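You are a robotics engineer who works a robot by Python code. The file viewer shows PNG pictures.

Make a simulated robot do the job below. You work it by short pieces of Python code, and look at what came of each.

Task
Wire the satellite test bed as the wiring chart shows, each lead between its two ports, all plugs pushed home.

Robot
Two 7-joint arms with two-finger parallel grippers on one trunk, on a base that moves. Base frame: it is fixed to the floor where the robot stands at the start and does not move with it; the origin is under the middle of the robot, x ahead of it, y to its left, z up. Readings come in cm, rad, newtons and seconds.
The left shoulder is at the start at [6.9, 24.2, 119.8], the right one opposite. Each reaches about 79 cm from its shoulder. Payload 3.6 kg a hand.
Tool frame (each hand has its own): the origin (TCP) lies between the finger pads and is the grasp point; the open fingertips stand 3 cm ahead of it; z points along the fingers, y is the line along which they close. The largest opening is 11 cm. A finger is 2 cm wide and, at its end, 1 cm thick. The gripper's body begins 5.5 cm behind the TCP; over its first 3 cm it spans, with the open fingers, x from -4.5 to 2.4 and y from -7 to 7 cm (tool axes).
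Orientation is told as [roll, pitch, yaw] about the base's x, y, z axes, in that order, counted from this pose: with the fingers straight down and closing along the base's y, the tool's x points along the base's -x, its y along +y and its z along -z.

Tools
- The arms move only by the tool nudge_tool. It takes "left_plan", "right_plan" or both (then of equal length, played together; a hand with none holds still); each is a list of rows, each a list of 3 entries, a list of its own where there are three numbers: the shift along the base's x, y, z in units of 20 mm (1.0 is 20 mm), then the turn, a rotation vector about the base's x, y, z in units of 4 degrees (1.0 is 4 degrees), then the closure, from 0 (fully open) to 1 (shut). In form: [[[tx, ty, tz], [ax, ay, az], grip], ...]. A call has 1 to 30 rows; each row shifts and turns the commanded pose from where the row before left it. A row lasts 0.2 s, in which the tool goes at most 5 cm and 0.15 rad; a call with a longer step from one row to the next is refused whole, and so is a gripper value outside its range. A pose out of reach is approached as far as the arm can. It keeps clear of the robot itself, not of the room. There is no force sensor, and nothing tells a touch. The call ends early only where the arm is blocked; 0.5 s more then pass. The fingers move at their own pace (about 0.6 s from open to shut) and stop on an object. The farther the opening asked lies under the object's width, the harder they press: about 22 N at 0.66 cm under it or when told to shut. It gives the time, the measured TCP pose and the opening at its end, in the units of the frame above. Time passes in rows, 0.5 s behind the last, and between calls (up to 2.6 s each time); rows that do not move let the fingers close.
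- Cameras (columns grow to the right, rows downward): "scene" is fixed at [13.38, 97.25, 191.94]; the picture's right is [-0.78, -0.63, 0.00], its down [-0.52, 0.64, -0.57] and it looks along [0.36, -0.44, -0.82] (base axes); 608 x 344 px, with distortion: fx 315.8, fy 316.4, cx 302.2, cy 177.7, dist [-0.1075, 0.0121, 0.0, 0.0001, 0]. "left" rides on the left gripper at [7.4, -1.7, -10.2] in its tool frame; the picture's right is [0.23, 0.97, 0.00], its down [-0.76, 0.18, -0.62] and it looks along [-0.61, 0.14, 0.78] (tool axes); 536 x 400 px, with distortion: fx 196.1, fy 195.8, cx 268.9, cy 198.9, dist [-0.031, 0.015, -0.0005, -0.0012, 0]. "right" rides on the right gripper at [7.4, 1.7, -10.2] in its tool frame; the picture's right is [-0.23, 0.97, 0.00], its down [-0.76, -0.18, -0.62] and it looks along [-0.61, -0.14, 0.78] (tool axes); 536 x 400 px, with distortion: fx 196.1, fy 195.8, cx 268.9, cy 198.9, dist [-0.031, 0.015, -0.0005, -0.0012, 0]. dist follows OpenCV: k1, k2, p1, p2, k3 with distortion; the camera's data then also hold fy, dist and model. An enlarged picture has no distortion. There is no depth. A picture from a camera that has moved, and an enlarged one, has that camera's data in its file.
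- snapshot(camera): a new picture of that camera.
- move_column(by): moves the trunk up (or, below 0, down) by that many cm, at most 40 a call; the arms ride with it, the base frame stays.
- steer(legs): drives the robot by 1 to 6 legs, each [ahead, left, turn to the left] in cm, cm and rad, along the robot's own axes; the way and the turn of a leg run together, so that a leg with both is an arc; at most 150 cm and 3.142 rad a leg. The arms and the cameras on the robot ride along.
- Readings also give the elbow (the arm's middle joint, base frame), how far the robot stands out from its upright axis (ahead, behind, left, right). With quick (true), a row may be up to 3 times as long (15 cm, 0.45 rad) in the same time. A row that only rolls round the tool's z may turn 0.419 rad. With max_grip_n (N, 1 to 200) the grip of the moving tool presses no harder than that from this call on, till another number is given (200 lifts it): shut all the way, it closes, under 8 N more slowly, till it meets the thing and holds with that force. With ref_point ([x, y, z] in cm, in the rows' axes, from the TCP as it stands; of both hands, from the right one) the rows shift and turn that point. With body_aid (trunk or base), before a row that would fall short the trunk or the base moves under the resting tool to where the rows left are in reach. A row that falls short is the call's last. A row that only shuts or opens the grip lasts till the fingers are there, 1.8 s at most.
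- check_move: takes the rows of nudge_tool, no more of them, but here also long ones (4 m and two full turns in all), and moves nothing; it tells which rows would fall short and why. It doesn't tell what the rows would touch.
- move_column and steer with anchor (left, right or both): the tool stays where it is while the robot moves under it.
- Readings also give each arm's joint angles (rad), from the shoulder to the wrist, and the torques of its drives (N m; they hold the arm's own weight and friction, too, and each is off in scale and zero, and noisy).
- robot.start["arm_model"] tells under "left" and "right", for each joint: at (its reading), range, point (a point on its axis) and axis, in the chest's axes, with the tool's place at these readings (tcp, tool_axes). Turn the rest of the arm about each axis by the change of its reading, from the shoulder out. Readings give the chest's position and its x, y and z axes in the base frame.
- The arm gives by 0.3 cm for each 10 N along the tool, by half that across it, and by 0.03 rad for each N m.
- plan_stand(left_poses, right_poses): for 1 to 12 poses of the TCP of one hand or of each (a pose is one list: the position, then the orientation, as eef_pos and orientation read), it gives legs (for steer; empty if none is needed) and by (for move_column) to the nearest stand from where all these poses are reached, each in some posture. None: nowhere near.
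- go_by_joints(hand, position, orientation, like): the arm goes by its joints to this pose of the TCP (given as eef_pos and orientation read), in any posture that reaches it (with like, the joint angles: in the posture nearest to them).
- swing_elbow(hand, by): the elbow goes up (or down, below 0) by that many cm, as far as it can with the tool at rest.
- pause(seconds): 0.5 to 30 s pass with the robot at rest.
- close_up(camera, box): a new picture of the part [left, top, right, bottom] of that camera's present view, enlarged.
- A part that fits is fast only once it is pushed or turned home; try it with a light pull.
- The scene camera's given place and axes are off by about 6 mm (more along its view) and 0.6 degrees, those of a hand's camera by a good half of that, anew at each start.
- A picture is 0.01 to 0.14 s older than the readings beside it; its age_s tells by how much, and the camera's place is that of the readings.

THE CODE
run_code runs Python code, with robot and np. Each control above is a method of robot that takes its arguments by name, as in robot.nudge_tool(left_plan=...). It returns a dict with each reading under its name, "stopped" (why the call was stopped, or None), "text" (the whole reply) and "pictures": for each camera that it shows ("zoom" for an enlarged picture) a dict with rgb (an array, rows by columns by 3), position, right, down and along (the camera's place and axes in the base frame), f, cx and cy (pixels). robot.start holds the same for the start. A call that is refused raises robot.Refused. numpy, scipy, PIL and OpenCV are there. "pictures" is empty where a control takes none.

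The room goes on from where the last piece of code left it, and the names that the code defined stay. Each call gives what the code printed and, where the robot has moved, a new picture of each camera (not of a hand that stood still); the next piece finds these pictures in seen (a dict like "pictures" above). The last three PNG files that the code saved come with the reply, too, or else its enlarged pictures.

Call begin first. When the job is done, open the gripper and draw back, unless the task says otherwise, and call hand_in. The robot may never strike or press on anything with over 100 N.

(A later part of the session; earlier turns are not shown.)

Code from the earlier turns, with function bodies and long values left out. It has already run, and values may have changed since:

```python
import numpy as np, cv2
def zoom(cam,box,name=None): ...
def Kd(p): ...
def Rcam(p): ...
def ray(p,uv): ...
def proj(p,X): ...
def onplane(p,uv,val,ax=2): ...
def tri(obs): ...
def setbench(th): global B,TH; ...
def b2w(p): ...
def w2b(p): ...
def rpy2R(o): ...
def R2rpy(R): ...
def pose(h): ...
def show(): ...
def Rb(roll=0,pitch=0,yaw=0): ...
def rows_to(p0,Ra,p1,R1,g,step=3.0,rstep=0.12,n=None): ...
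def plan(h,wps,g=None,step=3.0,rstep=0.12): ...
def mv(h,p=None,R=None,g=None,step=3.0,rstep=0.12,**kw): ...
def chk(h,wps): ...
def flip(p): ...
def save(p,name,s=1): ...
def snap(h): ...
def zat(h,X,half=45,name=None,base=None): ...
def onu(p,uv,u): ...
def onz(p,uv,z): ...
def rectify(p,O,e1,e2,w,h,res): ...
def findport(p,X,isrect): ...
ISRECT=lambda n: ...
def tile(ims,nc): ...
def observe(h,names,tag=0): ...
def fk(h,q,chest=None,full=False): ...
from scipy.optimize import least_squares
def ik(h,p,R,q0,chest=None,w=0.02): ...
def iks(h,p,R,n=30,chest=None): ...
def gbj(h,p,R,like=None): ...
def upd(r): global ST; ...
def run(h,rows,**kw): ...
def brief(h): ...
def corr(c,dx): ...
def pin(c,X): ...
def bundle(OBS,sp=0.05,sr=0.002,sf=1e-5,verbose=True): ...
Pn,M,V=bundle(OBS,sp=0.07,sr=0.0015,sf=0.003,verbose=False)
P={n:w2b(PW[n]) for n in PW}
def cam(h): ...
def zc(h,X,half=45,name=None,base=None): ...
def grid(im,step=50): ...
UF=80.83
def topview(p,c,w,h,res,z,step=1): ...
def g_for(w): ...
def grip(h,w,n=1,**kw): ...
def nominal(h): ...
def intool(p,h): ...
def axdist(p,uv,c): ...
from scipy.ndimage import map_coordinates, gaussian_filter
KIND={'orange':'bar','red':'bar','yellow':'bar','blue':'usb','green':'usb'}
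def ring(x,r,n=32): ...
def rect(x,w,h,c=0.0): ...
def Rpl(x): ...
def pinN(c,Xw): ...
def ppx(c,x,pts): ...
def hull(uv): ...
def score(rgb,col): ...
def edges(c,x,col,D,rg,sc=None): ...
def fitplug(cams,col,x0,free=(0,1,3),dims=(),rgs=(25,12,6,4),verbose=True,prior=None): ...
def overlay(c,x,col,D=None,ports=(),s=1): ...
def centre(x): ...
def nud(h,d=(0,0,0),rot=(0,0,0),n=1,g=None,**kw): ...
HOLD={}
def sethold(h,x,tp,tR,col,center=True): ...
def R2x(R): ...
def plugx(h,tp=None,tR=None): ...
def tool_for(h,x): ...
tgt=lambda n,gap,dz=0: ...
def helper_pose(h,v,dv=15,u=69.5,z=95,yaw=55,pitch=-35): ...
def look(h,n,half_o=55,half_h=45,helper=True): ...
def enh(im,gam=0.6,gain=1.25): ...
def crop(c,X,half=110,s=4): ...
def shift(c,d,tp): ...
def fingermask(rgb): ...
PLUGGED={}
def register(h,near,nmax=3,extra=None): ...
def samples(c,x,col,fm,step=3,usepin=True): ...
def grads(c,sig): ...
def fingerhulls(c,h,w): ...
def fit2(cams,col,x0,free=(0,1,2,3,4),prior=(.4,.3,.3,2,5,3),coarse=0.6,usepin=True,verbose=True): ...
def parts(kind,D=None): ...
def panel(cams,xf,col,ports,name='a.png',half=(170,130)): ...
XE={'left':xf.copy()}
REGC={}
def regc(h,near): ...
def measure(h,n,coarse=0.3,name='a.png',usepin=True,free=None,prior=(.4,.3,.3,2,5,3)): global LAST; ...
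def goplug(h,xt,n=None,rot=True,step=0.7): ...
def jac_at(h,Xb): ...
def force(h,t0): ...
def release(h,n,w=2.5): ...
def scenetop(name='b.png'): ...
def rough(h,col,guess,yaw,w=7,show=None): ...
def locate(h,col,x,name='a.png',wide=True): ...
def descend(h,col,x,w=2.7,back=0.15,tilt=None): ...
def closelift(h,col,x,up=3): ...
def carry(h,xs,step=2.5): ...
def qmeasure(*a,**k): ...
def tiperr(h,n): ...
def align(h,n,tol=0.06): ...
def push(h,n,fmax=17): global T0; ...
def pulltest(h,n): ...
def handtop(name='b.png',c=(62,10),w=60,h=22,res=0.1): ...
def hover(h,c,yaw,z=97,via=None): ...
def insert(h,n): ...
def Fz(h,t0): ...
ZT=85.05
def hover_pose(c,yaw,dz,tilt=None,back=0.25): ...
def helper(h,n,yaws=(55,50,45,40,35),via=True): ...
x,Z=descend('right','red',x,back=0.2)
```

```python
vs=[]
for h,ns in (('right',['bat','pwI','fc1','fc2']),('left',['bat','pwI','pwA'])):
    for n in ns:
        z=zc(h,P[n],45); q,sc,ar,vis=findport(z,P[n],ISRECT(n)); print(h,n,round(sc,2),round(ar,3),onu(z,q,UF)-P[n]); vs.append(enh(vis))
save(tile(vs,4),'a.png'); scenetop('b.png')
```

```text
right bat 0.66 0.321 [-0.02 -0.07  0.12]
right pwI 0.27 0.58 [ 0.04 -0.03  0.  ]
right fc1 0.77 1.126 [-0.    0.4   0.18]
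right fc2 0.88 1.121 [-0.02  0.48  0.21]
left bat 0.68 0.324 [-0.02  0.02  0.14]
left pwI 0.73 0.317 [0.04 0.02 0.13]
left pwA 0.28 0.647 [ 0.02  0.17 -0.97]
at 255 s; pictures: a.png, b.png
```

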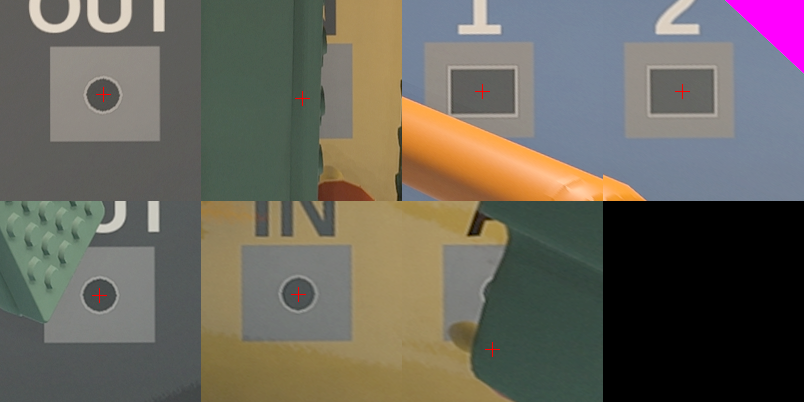

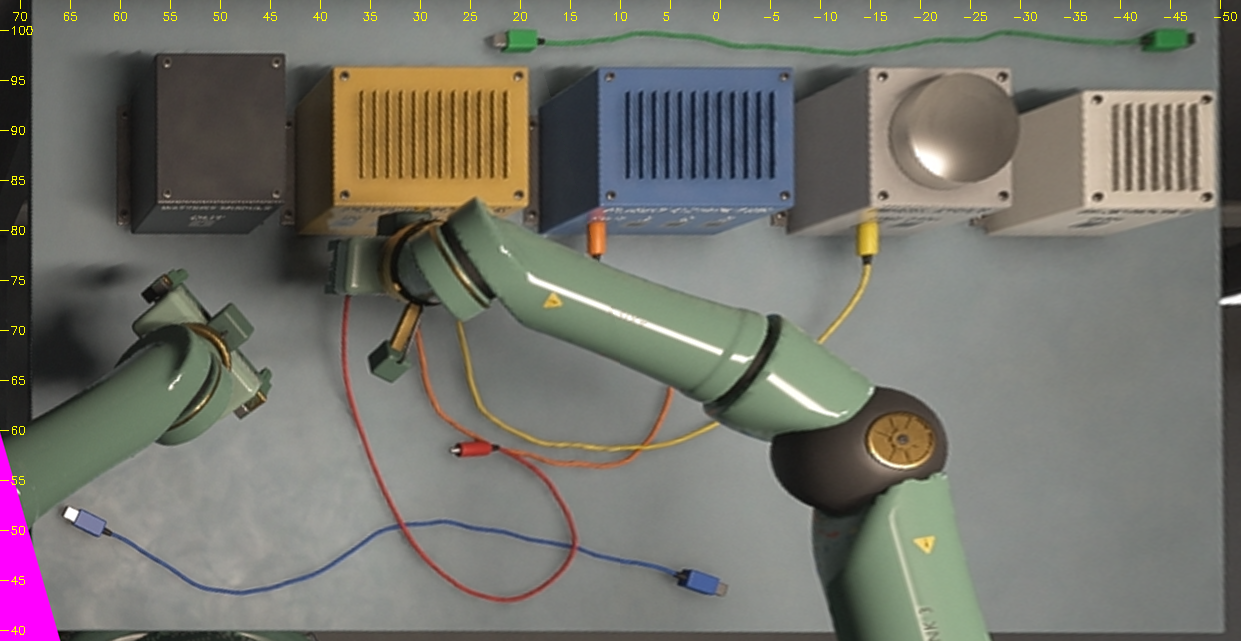

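```python
import inspect
def register(h,near,nmax=3):
    base=snap(h); obs=[]; tp=pose(h)[0]; cb=corr(flip(base),M[h])
    for n in sorted(P,key=lambda n:np.linalg.norm(P[n]-np.array(near))):
        if n in PLUGGED: continue
        uv=proj(base,b2w(P[n])); d=b2w(P[n])-base['position']
        if d@base['along']<=0.5*np.linalg.norm(d) or not(8<uv[0]<528 and 15<uv[1]<265): continue
        if findport(cb,P[n],ISRECT(n))[1]<0.35: continue
        z=zc(h,P[n],45,base=base); q,sc,ar,vis=findport(z,P[n],ISRECT(n))
        if sc>(0.75 if ISRECT(n) else 0.6) and abs(ar/(1.15 if ISRECT(n) else 0.33)-1)<0.1: obs.append((n,z,q))
        if len(obs)>=nmax: break
    def f(d): return np.r_[np.concatenate([(pin(shift(z,d,tp),b2w(P[n]))-q)/1.0 for n,z,q in obs]+[[]]),d/np.array([.08]*3+[.0012]*3)]
    s=least_squares(f,np.zeros(6),x_scale='jac',loss='soft_l1',f_scale=2)
    print(' reg',h,[o[0] for o in obs],w2b(s.x[:3]),'res',np.round(s.fun[:-6],1)); NREG[h]=len(obs)
    return lambda c:shift(c,s.x,tp)
NREG={}
def fingermask(rgb):
    f=gaussian_filter(rgb.astype(float),(1,1,0))+2; R,G,Bl=f[...,0],f[...,1],f[...,2]
    return (G>R*1.02)&(G>Bl*1.03)&(G<R*1.75+3)&(f.sum(2)<300)
def fit2(cams,col,x0,free=(0,1,2,3,4),prior=(.4,.3,.3,2,5,3),coarse=0.6,usepin=True,verbose=True):
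    x0=np.array(x0,float); x=x0.copy(); free=list(free); kind=KIND[col]; PT=parts(kind)
    FM=[cv2.morphologyEx(fingermask(c['rgb']).astype(np.uint8),cv2.MORPH_OPEN,np.ones((5,5))) >0 for c in cams]
    if coarse:
        G=[grads(c,2.5) for c in cams]
        SS=[samples(c,x,col,np.zeros_like(fm),4,False) for c,fm in zip(cams,FM)]
        ax=[np.arange(-coarse,coarse+.01,.06) if i in free else np.zeros(1) for i in range(3)]
        Dg=np.stack(np.meshgrid(*ax,indexing='ij'),-1).reshape(-1,3); tot=np.zeros(len(Dg))
        for c,(gx,gy),Sm,fm in zip(cams,G,SS,FM):
            q=np.array([s[1] for s in Sm]); n=np.array([s[2] for s in Sm]); kk=np.array([s[0] for s in Sm]); cc=centre(x)
            sh=pinN(c,b2w(cc+Dg))-pinN(c,b2w([cc])); Q=q[None]+sh[:,None]
            ix=np.clip(np.round(Q[...,0]).astype(int),0,fm.shape[1]-1); iy=np.clip(np.round(Q[...,1]).astype(int),0,fm.shape[0]-1)
            v=np.linalg.norm(gx[iy,ix]*n[None,:,:1]+gy[iy,ix]*n[None,:,1:],axis=2)
            Qi=Q-5*n[None]; jx=np.clip(np.round(Qi[...,0]).astype(int),0,fm.shape[1]-1); jy=np.clip(np.round(Qi[...,1]).astype(int),0,fm.shape[0]-1)
            w=np.where(kk==2,2.5,1.0); dark=gaussian_filter(c['rgb'].max(2).astype(float),2)
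            tot+=(np.minimum(v,0.07)*(~fm[jy,jx]|(kk==2)[None])*w).sum(1)/w.sum()
        x[:3]+=Dg[np.argmax(tot*(1-0.03*(Dg**2).sum(1)/coarse**2))]
    G=[grads(c,1.0) for c in cams]
    for rg in (7,5,3,2.5):
        E=[]
        for c,(gx,gy),fm in zip(cams,G,FM):
            Sm=samples(c,x,col,fm,3,usepin); ts=np.arange(-rg,rg+.01,.25)
            q=np.array([s[1] for s in Sm]); n=np.array([s[2] for s in Sm]); kk=np.array([s[0] for s in Sm])
            Q=q[:,None]+ts[None,:,None]*n[:,None]
            v=np.sqrt(sum((map_coordinates(gx[...,j],[Q[...,1],Q[...,0]],order=1)*n[:,:1]+map_coordinates(gy[...,j],[Q[...,1],Q[...,0]],order=1)*n[:,1:])**2 for j in range(3)))
            i=v.argmax(1); ok=(v.max(1)>0.035)&(i>0)&(i<len(ts)-1)
            E.append((Q[np.arange(len(q)),i][ok],n[ok],kk[ok]))
        def f(y):
            xx=x.copy(); xx[free]=y; r=[]
            for c,(q,n,kk) in zip(cams,E):
                sup=np.stack([(ppx(c,xx,pt)@n.T).max(0) for pt in PT]); r.append((q*n).sum(1)-sup[kk,np.arange(len(kk))])
            return np.concatenate(r+[((xx-x0)/np.array(prior))[free]*2])
        s=least_squares(f,x[free],loss='soft_l1',f_scale=1.0,x_scale='jac'); x[free]=s.x
    if verbose: print(col,'fit2',x,'d',x-x0,'n',[len(e[0]) for e in E],'med',round(float(np.median(abs(s.fun))),2),dict(NREG))
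    return x
REGC.clear(); XE['right']=plugx('right')
xf=measure('right','pwI',coarse=0.6,name='c.png')
```

```text
reg right ['bat', 'fc1', 'fc2'] [-0.13 -0.04 -0.03] res [-0.  -0.1  0.6  0.  -0.3  0.4]
 reg left ['pwI', 'bat'] [-0.05  0.01 -0.1 ] res [ 0.2  0.5 -0.1 -0. ]
red fit2 [77.66 39.35 89.41  0.01 -0.26 -0.17] d [-0.25 -0.08  0.05 -0.08 -0.26  0.  ] n [164, 83] med 1.0 {'right': 3, 'left': 2}
 tip - port [-2.27 -0.25  0.36] gap 3.17 angles [ 0.01 -0.26 -0.17] open 1.37
at 255 s; pictures: c.png
```

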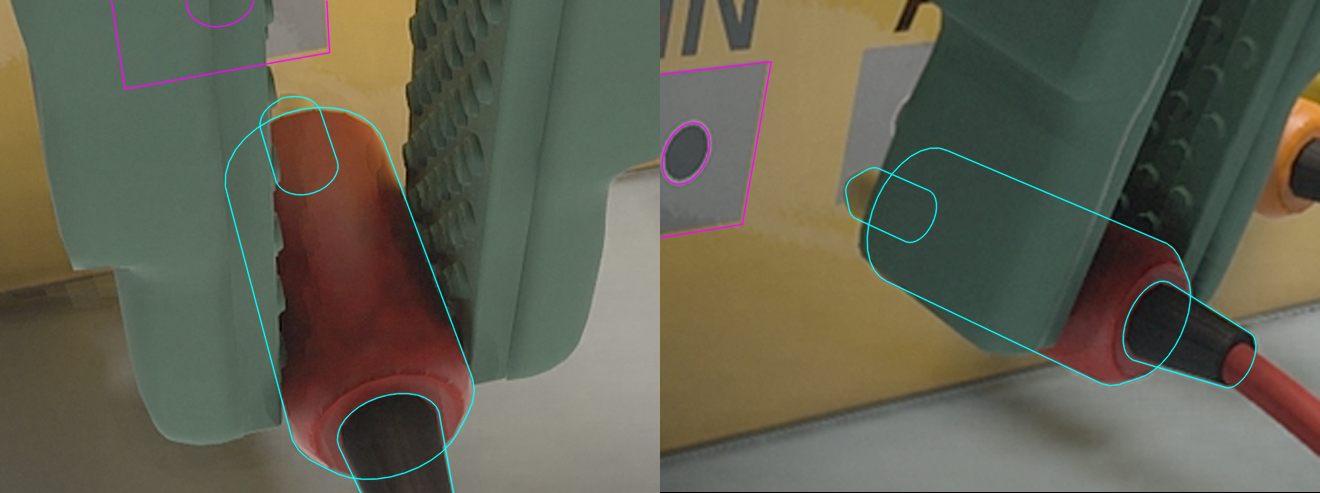

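```python
ok=insert('right','pwI')
```

```text
tip - port [-0.29  0.12  0.04] gap 1.19 angles [-0.01 -0.44 -0.17] open 1.37 | [164, 67] med 1.0 {'right': 2, 'left': 1}
 tip - port [-0.14 -0.02 -0.04] gap 1.04 angles [-0.09 -0.73 -0.17] open 1.37 | [161, 66] med 0.75 {'right': 2, 'left': 1}
aligned True
F 3.6  tip - port [ 0.2  -0.02 -0.03] gap 0.7 angles [-0.09 -0.77 -0.17] open 1.37 | [156, 66] med 1.0 {'right': 2, 'left': 1}
F 9.4  tip - port [ 0.49 -0.03 -0.02] gap 0.41 angles [-0.12 -0.82 -0.17] open 1.37 | [158, 67] med 0.75 {'right': 2, 'left': 1}
F 10.3  tip - port [ 0.96 -0.13 -0.07] gap -0.06 angles [-0.23 -0.89 -0.17] open 1.37 | [165, 64] med 0.56 {'right': 1, 'left': 1}
F 14.9  tip - port [0.89 0.03 0.02] gap 0.01 angles [-0.35 -1.55 -0.17] open 1.37 | [154, 51] med 0.65 {'right': 1, 'left': 1}
home True
pull F -4.1  tip - port [ 0.92 -0.05 -0.05] gap -0.03 angles [-0.13 -0.93 -0.17] open 1.37 | [161, 66] med 0.88 {'right': 1, 'left': 1}
holds True
at 261 s; pictures: scene, right, a.png
```

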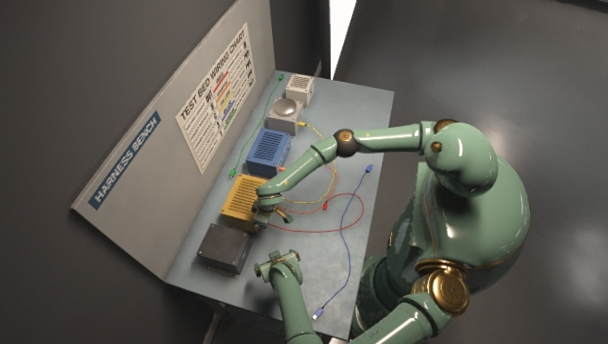

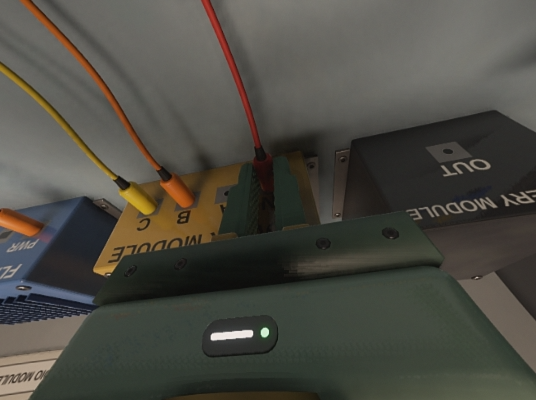

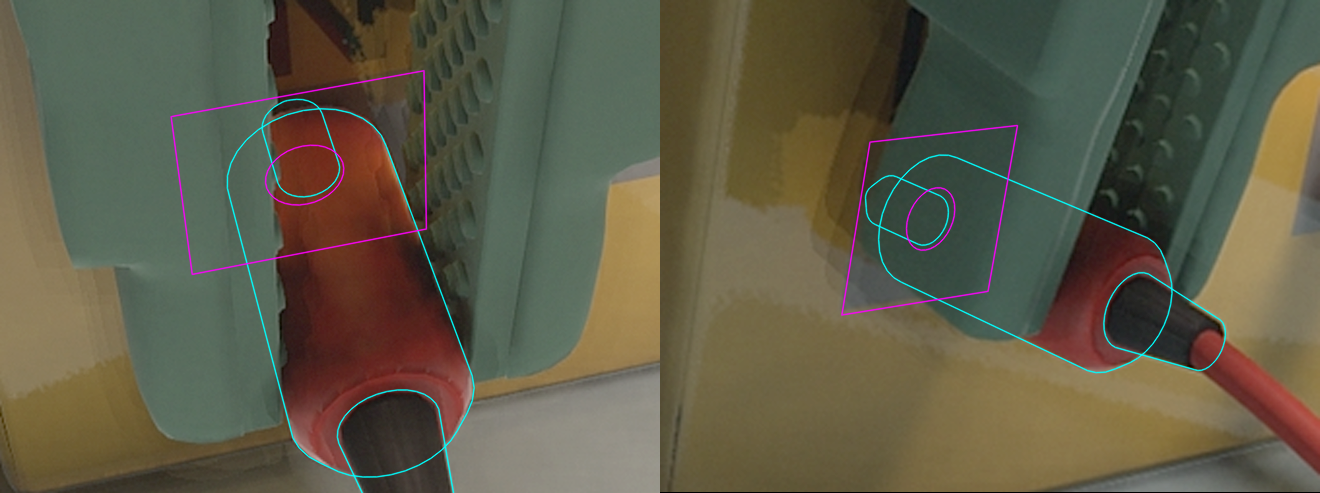

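```python
release('right','pwI',2.4); qmeasure('right','pwI',usepin=False,name='a.png',coarse=0.2)
run('right',plan('right',[((66,25,104),Rb(0,-15,0)),((60,0,106),Rb(0,-15,0))])); brief('right')
hover('left',(59,25),90,z=96,via=[((62,45,102),Rb(0,-20,0))])
x=rough('left','red',(59,25),90)
x,Z=locate('left','red',x,'b.png')
save(topview(cam('left'),centre(x),8,6,0.025,ZT+.3),'c.png')
```

```text
tip - port [ 0.93 -0.01 -0.05] gap -0.03 angles [-0.14 -0.85 -0.17] open 2.37 | [164, 127] med 0.62 {'right': 3, 'left': 1}
right [ 59.96  -0.09 105.91] [  0.52 -15.13  -0.05] open 2.37 q [ 2.1   1.42 -1.83  2.23 -2.17  1.74 -2.87]
left [59.1  24.23 95.95] [ -0.   -12.43  89.91] open 3.5 q [ 1.72 -0.29 -1.78  1.24 -2.12  1.94 -0.69]
rough [59.36 25.74] 93.8 area 4.6325
red fit2 [59.24 26.95 85.8  93.88  0.    0.  ] d [ 0.01 -0.    0.   -0.07  0.    0.  ] n [232] med 0.5 {'right': 3, 'left': 1}
at 273 s; pictures: scene, right, left, a.png, b.png, c.png
```

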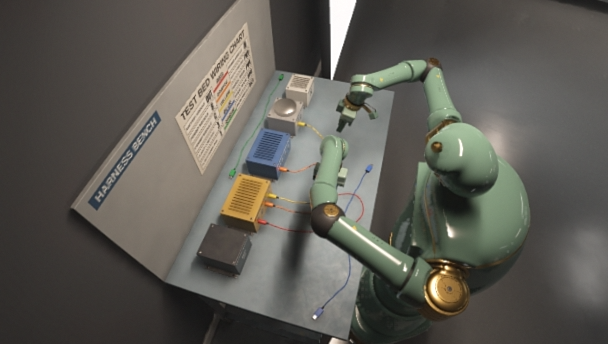

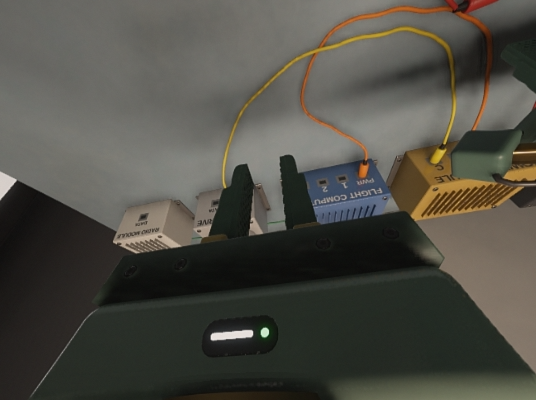

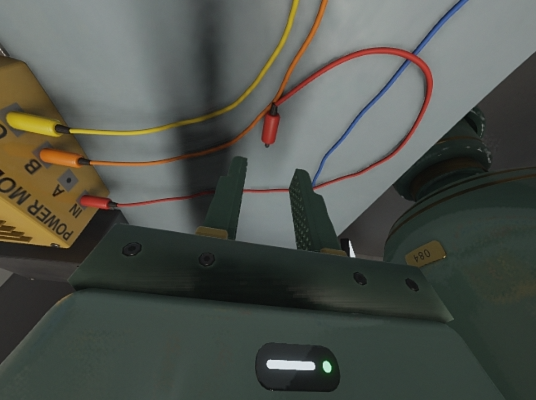

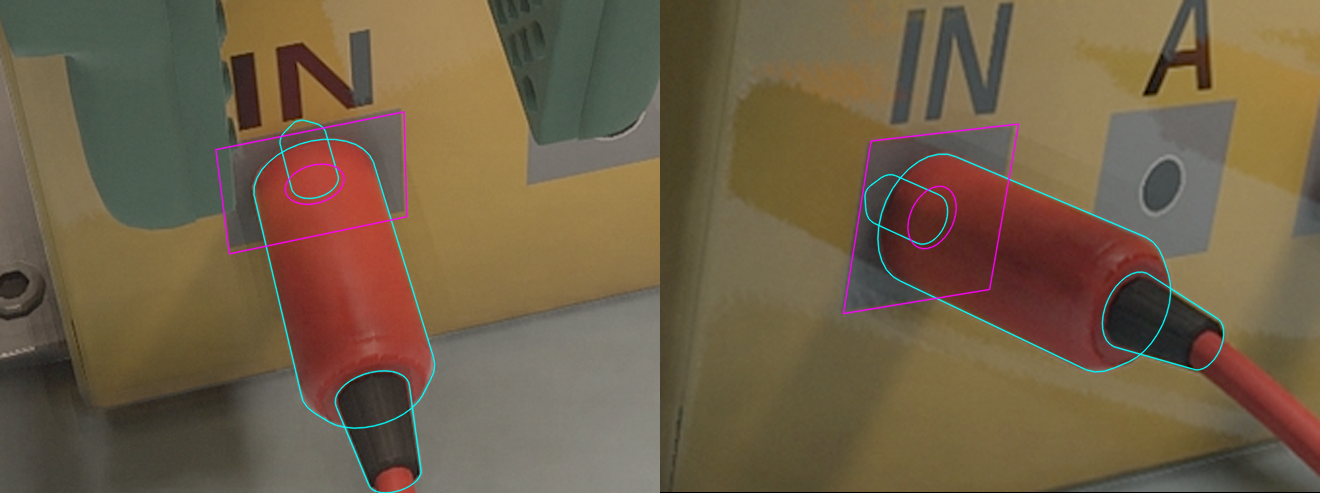

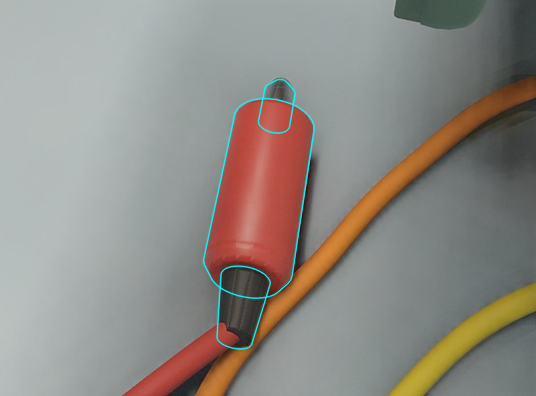

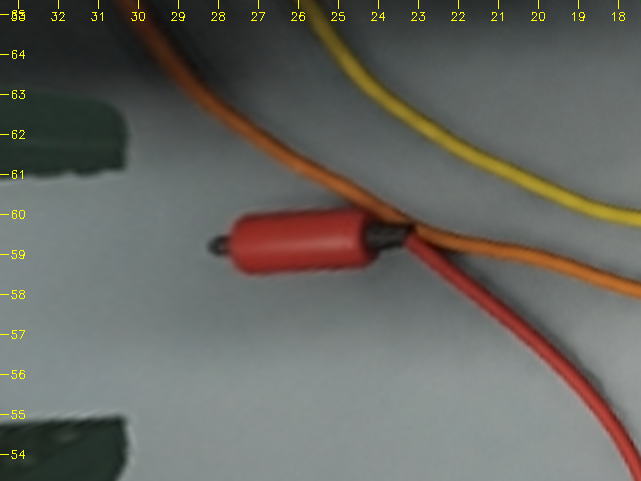

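```python
r=upd(robot.steer(legs=[[0,-7,0]]))
def descend(h,col,x,w=2.7,back=0.25,tilt=None,dz=0):
    p,R=hover_pose(centre(x),x[3],3.0,tilt,back); mv(h,p,R,g=g_for(w),step=2)
    x,Z=locate(h,col,x,None,wide=False)
    p,R=hover_pose(centre(x),x[3],dz,tilt,back); mv(h,p,R,step=0.7)
    x,Z=locate(h,col,x,'a.png',wide=False)
    p,R=hover_pose(centre(x),x[3],dz,tilt,back); brief(h); print('want',p,round(x[3],1),'err',w2b(pose(h)[0])-p)
    return x,Z
hover('left',centre(x),x[3],z=95)
x,Z=locate('left','red',x,None)
x,Z=descend('left','red',x,w=2.4,back=0.15,dz=0.22)
```

```text
left [59.3  24.68 95.05] [  0.17 -11.69  93.52] open 3.5 q [ 1.71 -0.04 -1.79  1.53 -2.15  1.89 -0.55]
red fit2 [59.19 26.95 85.8  93.76  0.    0.  ] d [ 0.01  0.01  0.   -0.24  0.    0.  ] n [239] med 0.48 {'right': 3, 'left': 1}
red fit2 [59.1  26.96 85.8  93.68  0.    0.  ] d [-0.09  0.01  0.   -0.08  0.    0.  ] n [240] med 0.58 {'right': 3, 'left': 1}
red fit2 [59.16 26.88 85.8  93.62  0.    0.  ] d [ 0.06 -0.07  0.   -0.06  0.    0.  ] n [256] med 0.5 {'right': 3, 'left': 1}
left [59.3  24.81 88.8 ] [ -0.17 -12.03  93.75] open 2.4 q [ 1.6  -0.06 -1.86  1.47 -2.2   1.79 -0.51]
want [59.3  24.61 88.64] 93.6 err [-0.    0.2   0.16]
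at 277 s; pictures: scene, right, left, a.png
```

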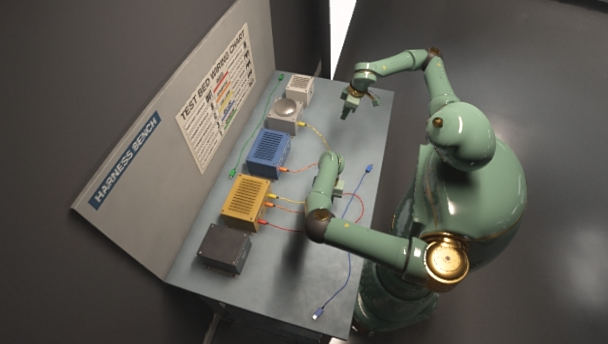

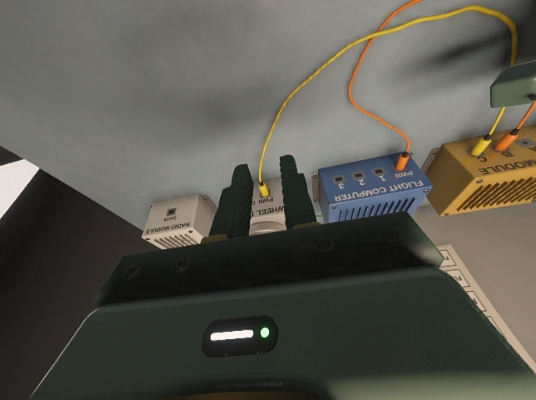

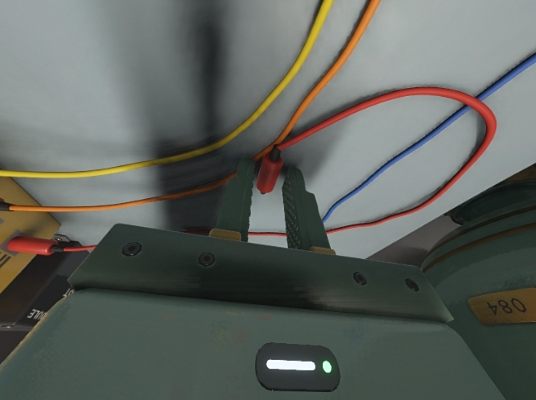

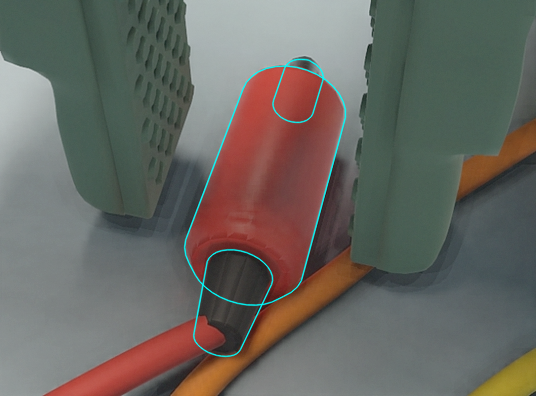

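```python
nud('left',(0,-0.2,-0.22)); brief('left')
x,Z=locate('left','red',x,'a.png',wide=False)
closelift('left','red',x,up=2)
save(cam('left'),'c.png')
```

```text
left [59.14 24.56 88.48] [ -0.17 -12.03  93.75] open 2.4 q [ 1.59 -0.07 -1.87  1.47 -2.21  1.79 -0.5 ]
red fit2 [59.28 26.94 85.8  93.7   0.    0.  ] d [0.12 0.05 0.   0.08 0.   0.  ] n [252] med 0.5 {'right': 3, 'left': 1}
hold [-1.75  0.    3.11] axis [-0.98  0.    0.21] tilt 12.03
opening 1.36
left [59.29 24.72 90.45] [ -0.17 -12.03  93.75] open 1.36 q [ 1.62 -0.05 -1.83  1.5  -2.21  1.84 -0.52]
at 279 s; pictures: scene, left, a.png, b.png, c.png
```

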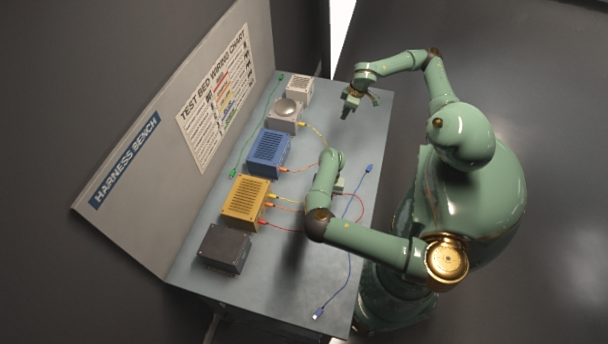

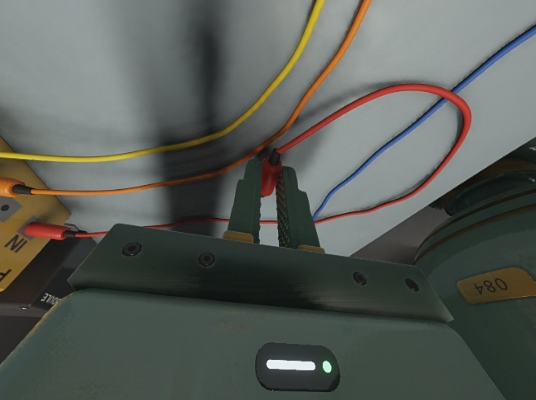

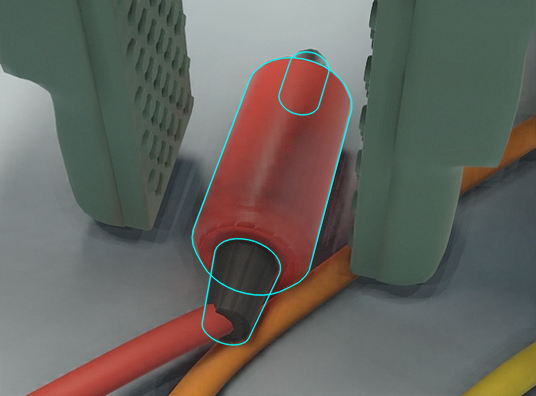

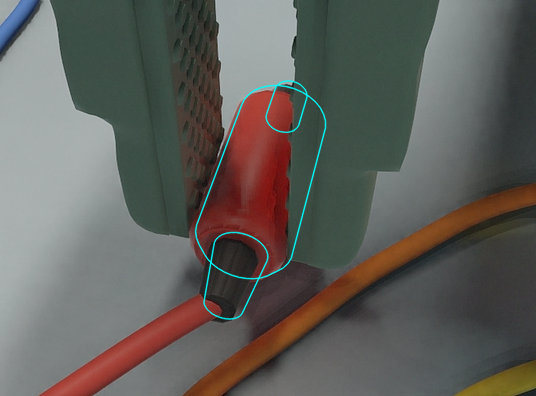

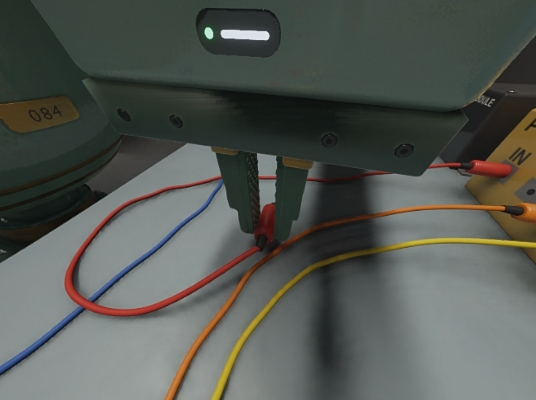

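```python
carry('left',[[60,30,98,80,0,0],[63,45,106,35,0,0],[70,54,100,0,0,0],tgt('bat',3.0,0.5)])
scenetop('b.png')
helper('right','bat')
XE['left']=plugx('left')
xf=measure('left','bat',coarse=0.6,name='c.png')
```

```text
left [75.37 53.32 92.1 ] [  0.11 -11.75  -0.05] open 1.36 q [ 1.78  0.7  -1.98  1.55 -2.03  1.27 -2.6 ]
plug [77.71 53.32 89.41 -0.02 -0.29  0.11]
right [69.39 38.55 94.97] [  0.06 -35.01  54.84] open 10.98 q [ 1.6   0.18 -1.76  1.6  -2.3   0.99 -2.75]
 reg left ['pwA'] [-0.06 -0.1   0.04] res [0.1 0. ]
 reg right ['pwA'] [-0.07  0.01 -0.17] res [-0.1  0.4]
red fit2 [77.63 53.38 89.27  0.03 -0.36  0.11] d [-0.09  0.01 -0.17  0.05 -0.07  0.  ] n [163, 58] med 0.71 {'right': 1, 'left': 1}
 tip - port [-2.3  -0.    0.28] gap 3.2 angles [ 0.03 -0.36  0.11] open 1.36
at 289 s; pictures: scene, right, left, b.png, c.png
```

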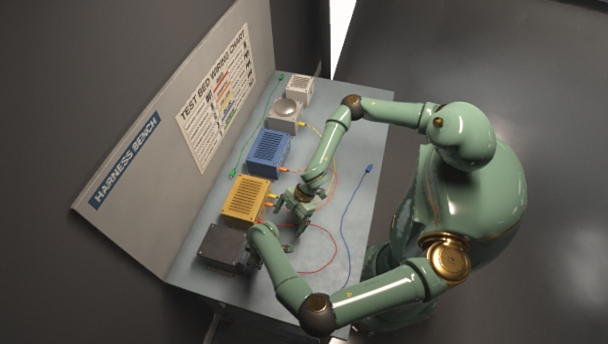

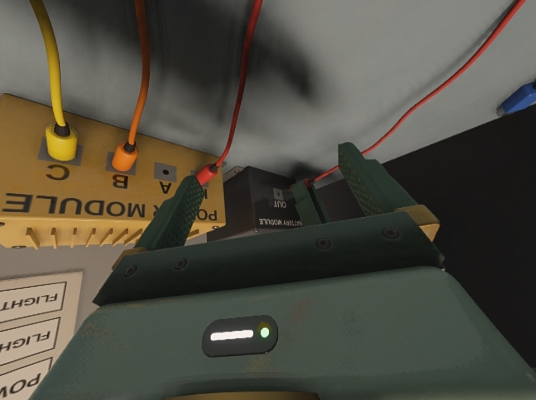

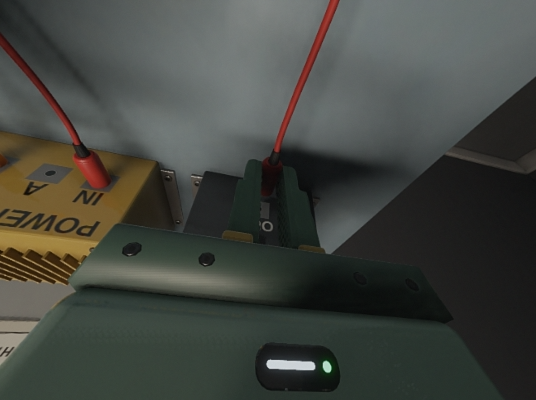

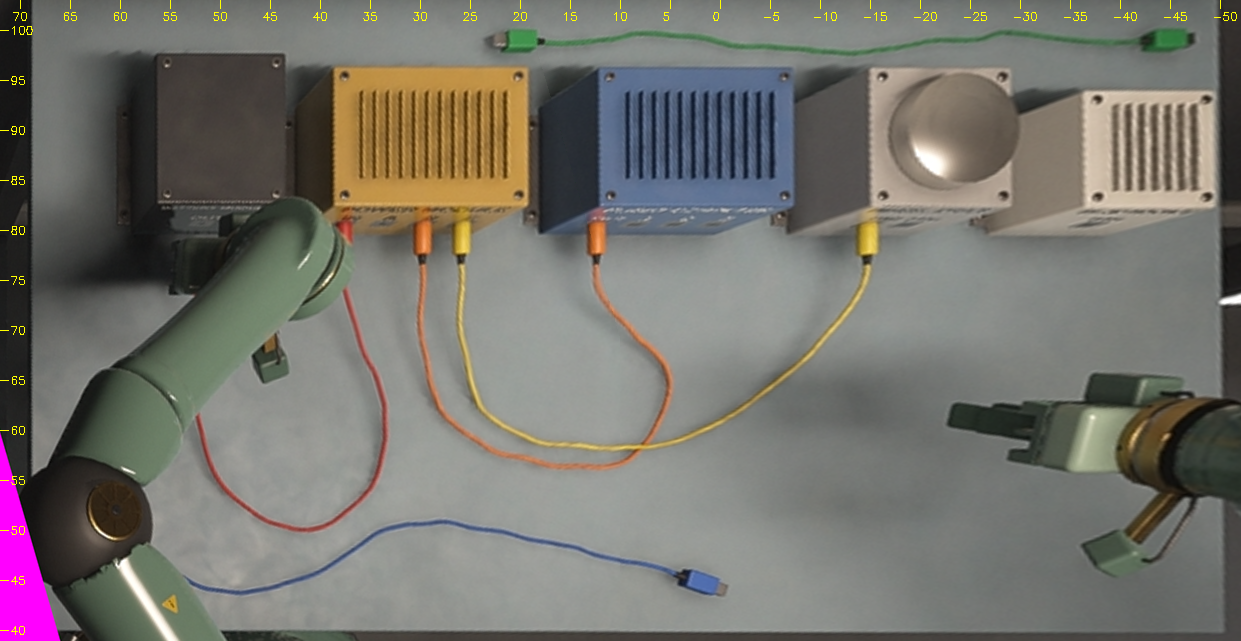

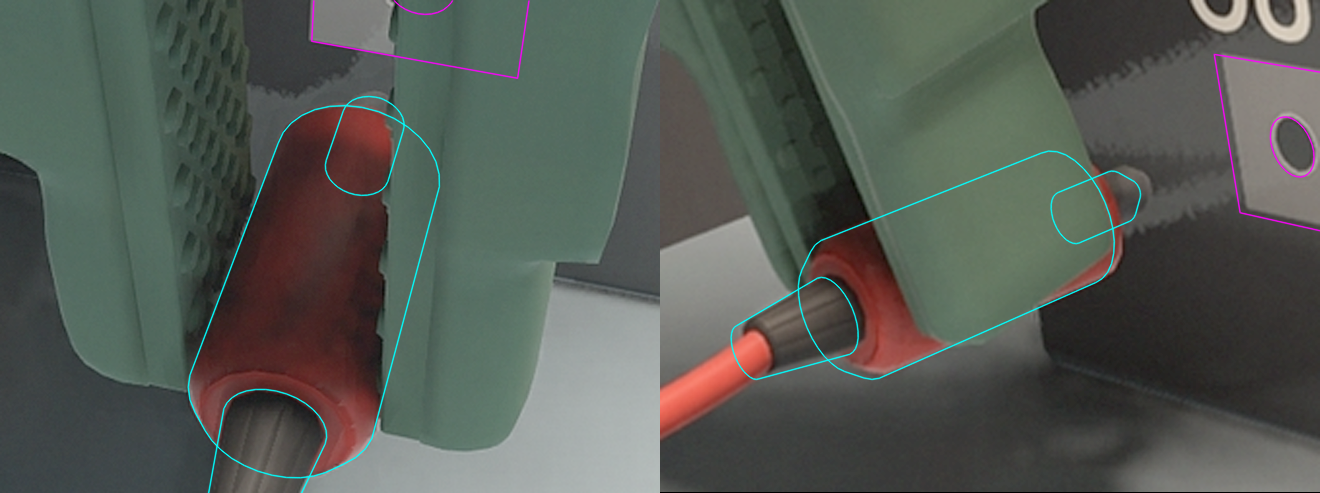

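```python
_fit2=fit2
def escore(cams,col,x):
    t=0
    for c in cams:
        gx,gy=grads(c,1.2); fm=fingermask(c['rgb']); Sm=samples(c,x,col,fm,2,False)
        q=np.array([s[1] for s in Sm]); n=np.array([s[2] for s in Sm])
        v=np.sqrt(sum((map_coordinates(gx[...,j],[q[:,1],q[:,0]],order=1)*n[:,0]+map_coordinates(gy[...,j],[q[:,1],q[:,0]],order=1)*n[:,1])**2 for j in range(3)))
        t+=np.minimum(v,0.08).sum()
    return t
def fit2(cams,col,x0,free=(0,1,2,3,4),prior=(.4,.3,.3,2,5,3),coarse=0.6,usepin=True,verbose=True):
    if len(cams)<2: return _fit2(cams,col,x0,free,prior,coarse,usepin,verbose)
    x=_fit2(cams,col,x0,free,prior,coarse,usepin,False); rr=centre(x)-w2b(cams[0]['position']); rr/=np.linalg.norm(rr); C=[x]
    for d in (rr*.15,-rr*.15,np.array([.13,0,0]),np.array([-.13,0,0]),np.array([0,0,.1]),np.array([0,0,-.1])):
        xx=x.copy(); xx[:3]+=d; xx[3:]=np.array(x0)[3:]; C.append(_fit2(cams,col,xx,free,prior,0,usepin,False))
    sc=[escore(cams,col,c) for c in C]; x=C[int(np.argmax(sc))]
    if verbose: print(col,'fit2',x,'d',x-np.array(x0),' n ',np.round(max(sc),1),np.round(sc[0],1),dict(NREG))
    return x
z=zc('right',P['bat'],45); q,sc,ar,vis=findport(z,P['bat'],False); print(sc,ar,onu(z,q,UF)-P['bat'])
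xf=measure('left','bat',coarse=0.3,name='c.png')
```

```text
0.5901855230331421 0.30805552 [-0.02 -0.17  0.25]
red fit2 [77.64 53.38 89.26  0.12 -0.47  0.11] d [ 0.    0.   -0.01  0.1  -0.11  0.  ]  n  27.8 27.5 {'right': 1, 'left': 1}
 tip - port [-2.29  0.    0.27] gap 3.19 angles [ 0.12 -0.47  0.11] open 1.36
at 289 s; pictures: c.png
```

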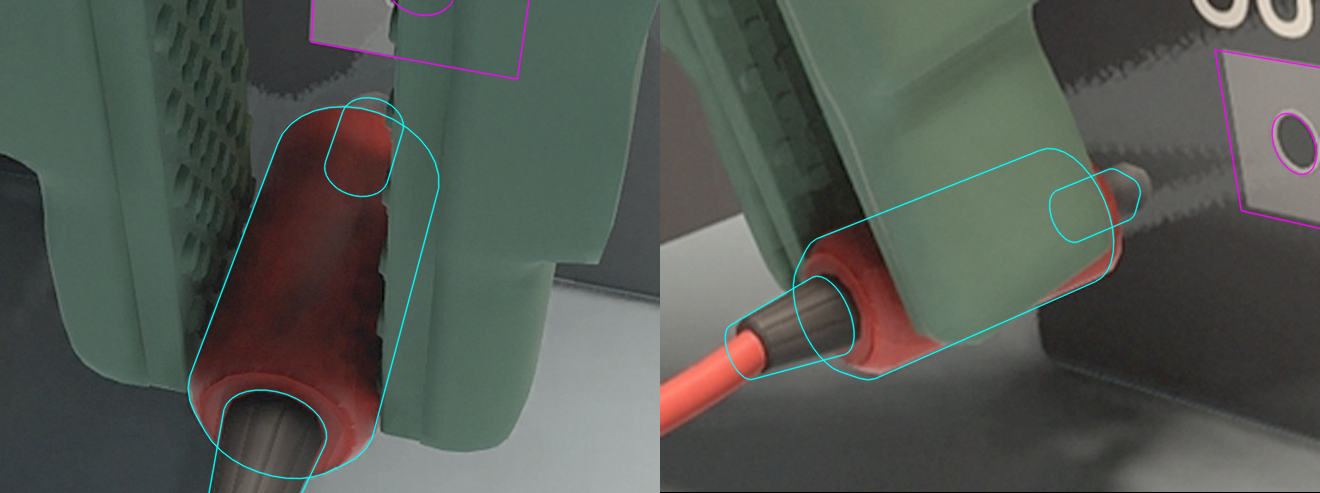

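```python
Zo,Zh=LAST
for c in (Zo,Zh):
    xs=_fit2([c],'red',xf,free=(0,1,2),coarse=0.3,prior=(.15,.15,.15,2,5,3))
ims=[]
for h in ('left','right'):
    for n in ('bat','pwI','pwA'):
        z=regc(h,xf[:3])(zc(h,P[n],45)); im,G,uv=rectify(z,P[n],(0,-1,0),(0,0,-1),1.6,1.6,0.01); im=enh(im).copy()
        cv2.rectangle(im,(160-110,160-95),(160+110,160+95),(255,0,255),1); cv2.circle(im,(160,160),36,(255,0,255),1); ims.append(im)
save(tile(ims,3),'a.png')
```

```text
red fit2 [77.69 53.39 89.2   0.12 -0.47  0.11] d [ 0.05  0.01 -0.07  0.    0.    0.  ] n [163] med 0.7 {'right': 1, 'left': 1}
red fit2 [77.71 53.32 89.31  0.12 -0.47  0.11] d [ 0.07 -0.06  0.05  0.    0.    0.  ] n [101] med 0.52 {'right': 1, 'left': 1}
at 289 s; pictures: a.png
```

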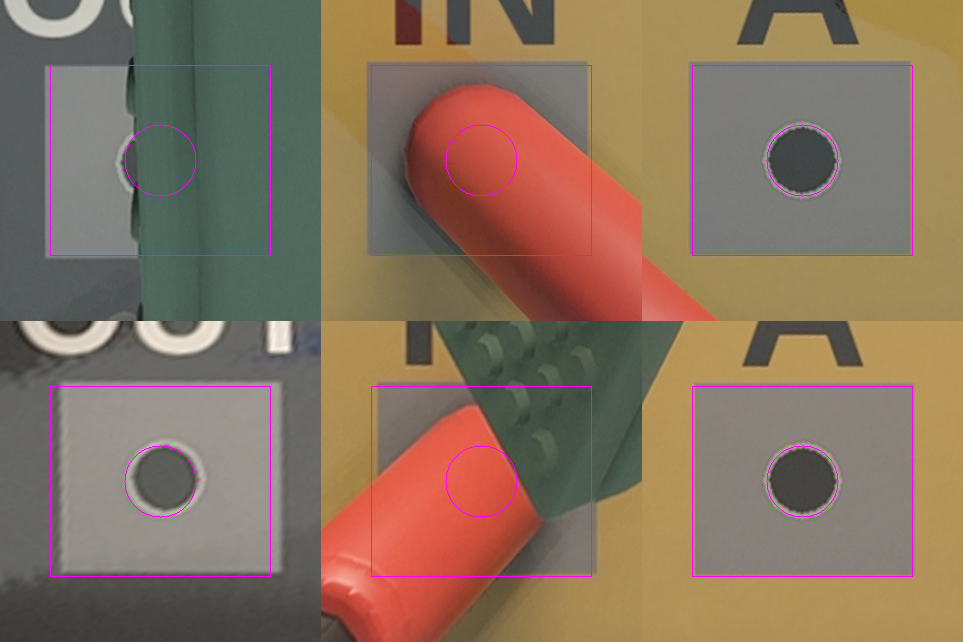

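```python
HW,HH=1.105,0.965
def plate_edges(z,n):
    res=0.0125; im,G,uv=rectify(z,P[n],(0,-1,0),(0,0,-1),1.6,1.6,res); N=im.shape[0]; c=(N-1)/2
    f=gaussian_filter(np.log(im.astype(float)+12),(1.5,1.5,0)); out=[]
    fm=cv2.dilate((fingermask(im)|((im[...,0]>240)&(im[...,1]<20))).astype(np.uint8),np.ones((9,9)))>0
    sat=gaussian_filter(im.astype(float),(2,2,0)); sat=(sat.max(2)-sat.min(2))/(sat.max(2)+10)
    for ax,hl,ho in ((1,HW,HH),(0,HH,HW)):
        g=np.linalg.norm(np.gradient(f,axis=ax),axis=2); m=fm; sa=sat
        if ax==0: g=g.T; m=fm.T; sa=sat.T
        rows=np.arange(int(c-ho/res*0.9),int(c+ho/res*0.9))
        for s in (-1,1):
            e=c+s*hl/res; lo=int(e-0.33/res); hi=int(e+0.33/res); sub=g[rows,lo:hi]; i=sub.argmax(1); pos=lo+i
            ok=(sub.max(1)>0.012)&~m[rows,pos]&(sa[rows,np.clip(pos-s*7,0,N-1)]<0.3)
            if ok.sum()<0.25*len(rows): continue
            cnt=np.array([(ok&(abs(pos-p)<=1.5)).sum() for p in range(lo,hi)]); p0=lo+cnt.argmax(); inl=ok&(abs(pos-p0)<=2)
            if cnt.max()<0.25*len(rows): continue
            pm=pos[inl].mean(); rm=rows[inl].mean(); xy=((pm,rm) if ax==1 else (rm,pm))
            X=P[n]+np.array([0,-(xy[0]-c)*res,-(xy[1]-c)*res]); k=1 if ax==1 else 2
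            out.append((n,z,pinN(z,b2w([X]))[0],k,P[n][k]-s*hl,cnt.max()/len(rows)))
    return out
def register(h,near,nmax=4):
    base=snap(h); obs=[]; tp=pose(h)[0]; k=0
    for n in sorted(P,key=lambda n:np.linalg.norm(P[n]-np.array(near))):
        uv=proj(base,b2w(P[n])); d=b2w(P[n])-base['position']
        if d@base['along']<=0.5*np.linalg.norm(d) or not(8<uv[0]<528 and 15<uv[1]<255): continue
        e=plate_edges(zc(h,P[n],45,base=base),n); obs+=e; k+=len(e)>0
        if k>=nmax: break
    def f(d):
        r=[]
        for n,z,q,k,val,w in obs:
            zz=shift(z,d,tp); v=w2b(Rcam(zz).T@np.array([(q[0]-z['cx'])/z['f'],(q[1]-z['cy'])/z.get('fy',z['f']),1])); o=w2b(zz['position'])
            X=o+v*(P[n][0]-o[0])/v[0]; r.append((X[k]-val)/(0.015+0.0012*abs(P[n][1]-near[1])))
        return np.r_[r,d/np.array([.1]*3+[.0012]*3)]
    s=least_squares(f,np.zeros(6),x_scale='jac',loss='soft_l1',f_scale=1.5)
    s=least_squares(f,s.x,x_scale='jac',loss='cauchy',f_scale=1.5)
    print(' reg',h,[o[0]+'vz'[o[3]-1] for o in obs],w2b(s.x[:3]),'res',np.round(s.fun[:-6],1)); NREG[h]=int((abs(s.fun[:-6])<2).sum())
    return lambda c:shift(c,s.x,tp)
REGC.clear(); xf=measure('left','bat',coarse=0.3,name='c.png')
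```

```text
reg left ['batv', 'pwIv', 'pwIv', 'pwAv', 'pwAv', 'pwAz', 'pwAz'] [-0.05 -0.15  0.  ] res [ 0.   0.2  0.3 -0.2 -0.1  0.  -0. ]
 reg right ['batv', 'batv', 'batz', 'batz', 'pwIv', 'pwIz', 'pwAv', 'pwAv', 'pwAz', 'pwAz', 'pwBv', 'pwBv', 'pwBz'] [-0.16  0.01 -0.15] res [ 0.3 -0.3 -0.1  0.4 -0.5  0.2 -0.   0.1 -0.1 -0.1  0.2  0.3 -0.4]
red fit2 [77.58 53.32 89.3   0.17 -0.67  0.11] d [-0.06 -0.06  0.04  0.05 -0.2   0.  ]  n  28.9 28.8 {'right': 13, 'left': 7}
 tip - port [-2.35 -0.06  0.3 ] gap 3.25 angles [ 0.17 -0.67  0.11] open 1.36
at 289 s; pictures: c.png
```

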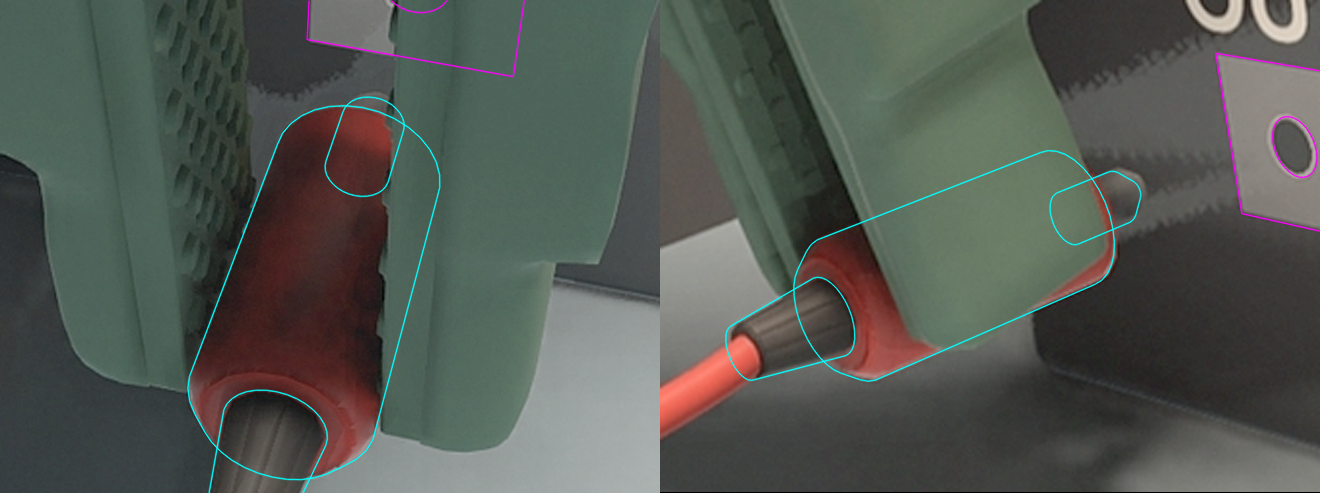

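```python
ok=insert('left','bat')
```

```text
tip - port [-0.16 -0.01 -0.05] gap 1.06 angles [ 0.23 -0.93  0.11] open 1.36 |  27.5 27.3 {'right': 12, 'left': 7}
aligned True
F 4.1  tip - port [ 0.22 -0.04 -0.01] gap 0.68 angles [ 0.15 -1.02  0.11] open 1.36 |  27.2 27.2 {'right': 12, 'left': 6}
F 10.7  tip - port [ 0.48 -0.1   0.03] gap 0.42 angles [ 0.2  -1.37  0.11] open 1.36 |  26.8 26.6 {'right': 13, 'left': 5}
F 12.5  tip - port [ 0.85 -0.   -0.03] gap 0.05 angles [ 0.19 -1.57  0.11] open 1.36 |  27.0 26.8 {'right': 11, 'left': 6}
F 16.7  tip - port [ 0.83 -0.02 -0.04] gap 0.07 angles [ 0.25 -1.89  0.11] open 1.36 |  27.0 26.8 {'right': 11, 'left': 4}
home True
pull F -3.0  tip - port [ 0.84 -0.12 -0.03] gap 0.06 angles [ 0.04 -1.38  0.11] open 1.36 |  26.8 26.6 {'right': 12, 'left': 4}
holds True
at 296 s; pictures: scene, left, a.png
```

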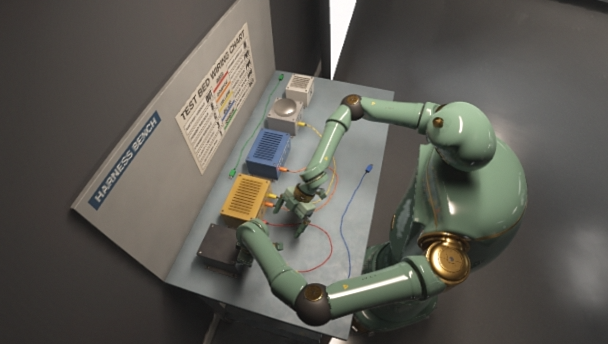

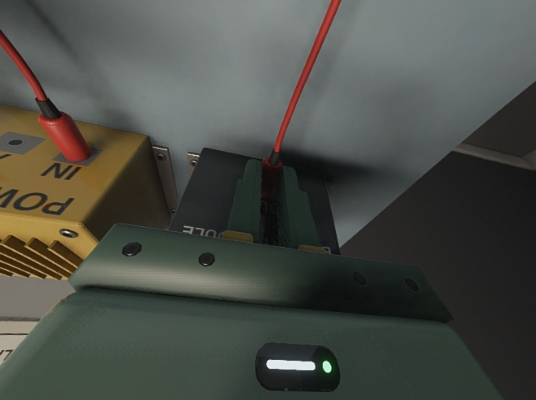

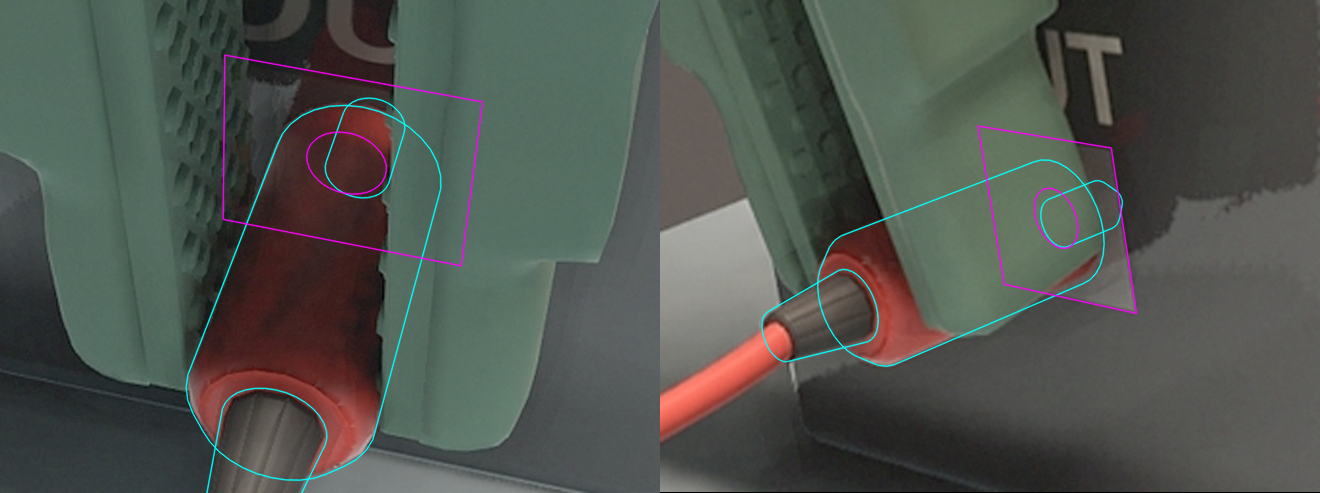

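```python
release('left','bat',2.5); qmeasure('left','bat',usepin=False,name='c.png',coarse=0.2)
run('right',plan('right',[((64,25,104),Rb(0,-20,10)),((60,5,106),Rb(0,-15,0))])); brief('right')
hover('left',(52,64),75,z=96,via=[((64,58,102),Rb(0,-12,30))])
x=rough('left','blue',(52,64),75)
x,Z=locate('left','blue',x,None)
x,Z=descend('left','blue',x,w=3.0,back=0.3)
closelift('left','blue',x)
```

```text
tip - port [ 0.89 -0.02  0.02] gap 0.01 angles [-0.17 -0.2   0.11] open 2.45 |  34.8 34.8 {'right': 12, 'left': 12}
right [ 59.95   5.04 106.1 ] [  0.23 -14.78   0.35] open 10.98 q [ 2.06  1.06 -1.8   2.3  -2.16  1.71 -2.42]
left [51.84 63.21 96.06] [ -0.17 -12.03  75.01] open 3.49 q [ 1.97  1.35 -2.09  2.43 -2.45  1.83 -1.31]
rough [51.84 64.07] 65.0 area 6.215000000000001
blue fit2 [52.44 65.18 85.82 63.36  0.    0.  ] d [ 0.04 -0.01  0.   -1.42  0.    0.  ] n [260] med 0.54 {'right': 12, 'left': 12}
blue fit2 [52.62 65.14 85.82 63.64  0.    0.  ] d [ 0.18 -0.04  0.    0.28  0.    0.  ] n [252] med 0.75 {'right': 12, 'left': 12}
blue fit2 [52.51 65.13 85.82 63.44  0.    0.  ] d [-0.11 -0.01  0.   -0.21  0.    0.  ] n [291] med 0.72 {'right': 12, 'left': 12}
left [51.54 63.03 88.32] [ -0.4  -12.03  63.55] open 3.0 q [ 1.76  1.29 -2.18  2.36 -2.61  1.56 -1.29]
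want [51.43 62.96 88.42] 63.4 err [ 0.11  0.07 -0.1 ]
hold [-1.74  0.    2.93] axis [-0.98  0.    0.21] tilt 12.03
opening 1.69
left [51.57 63.01 91.26] [ -0.4  -12.03  63.55] open 1.69 q [ 1.95  1.32 -2.25  2.42 -2.54  1.63 -1.35]
at 309 s; pictures: scene, right, left, c.png, a.png, b.png
```

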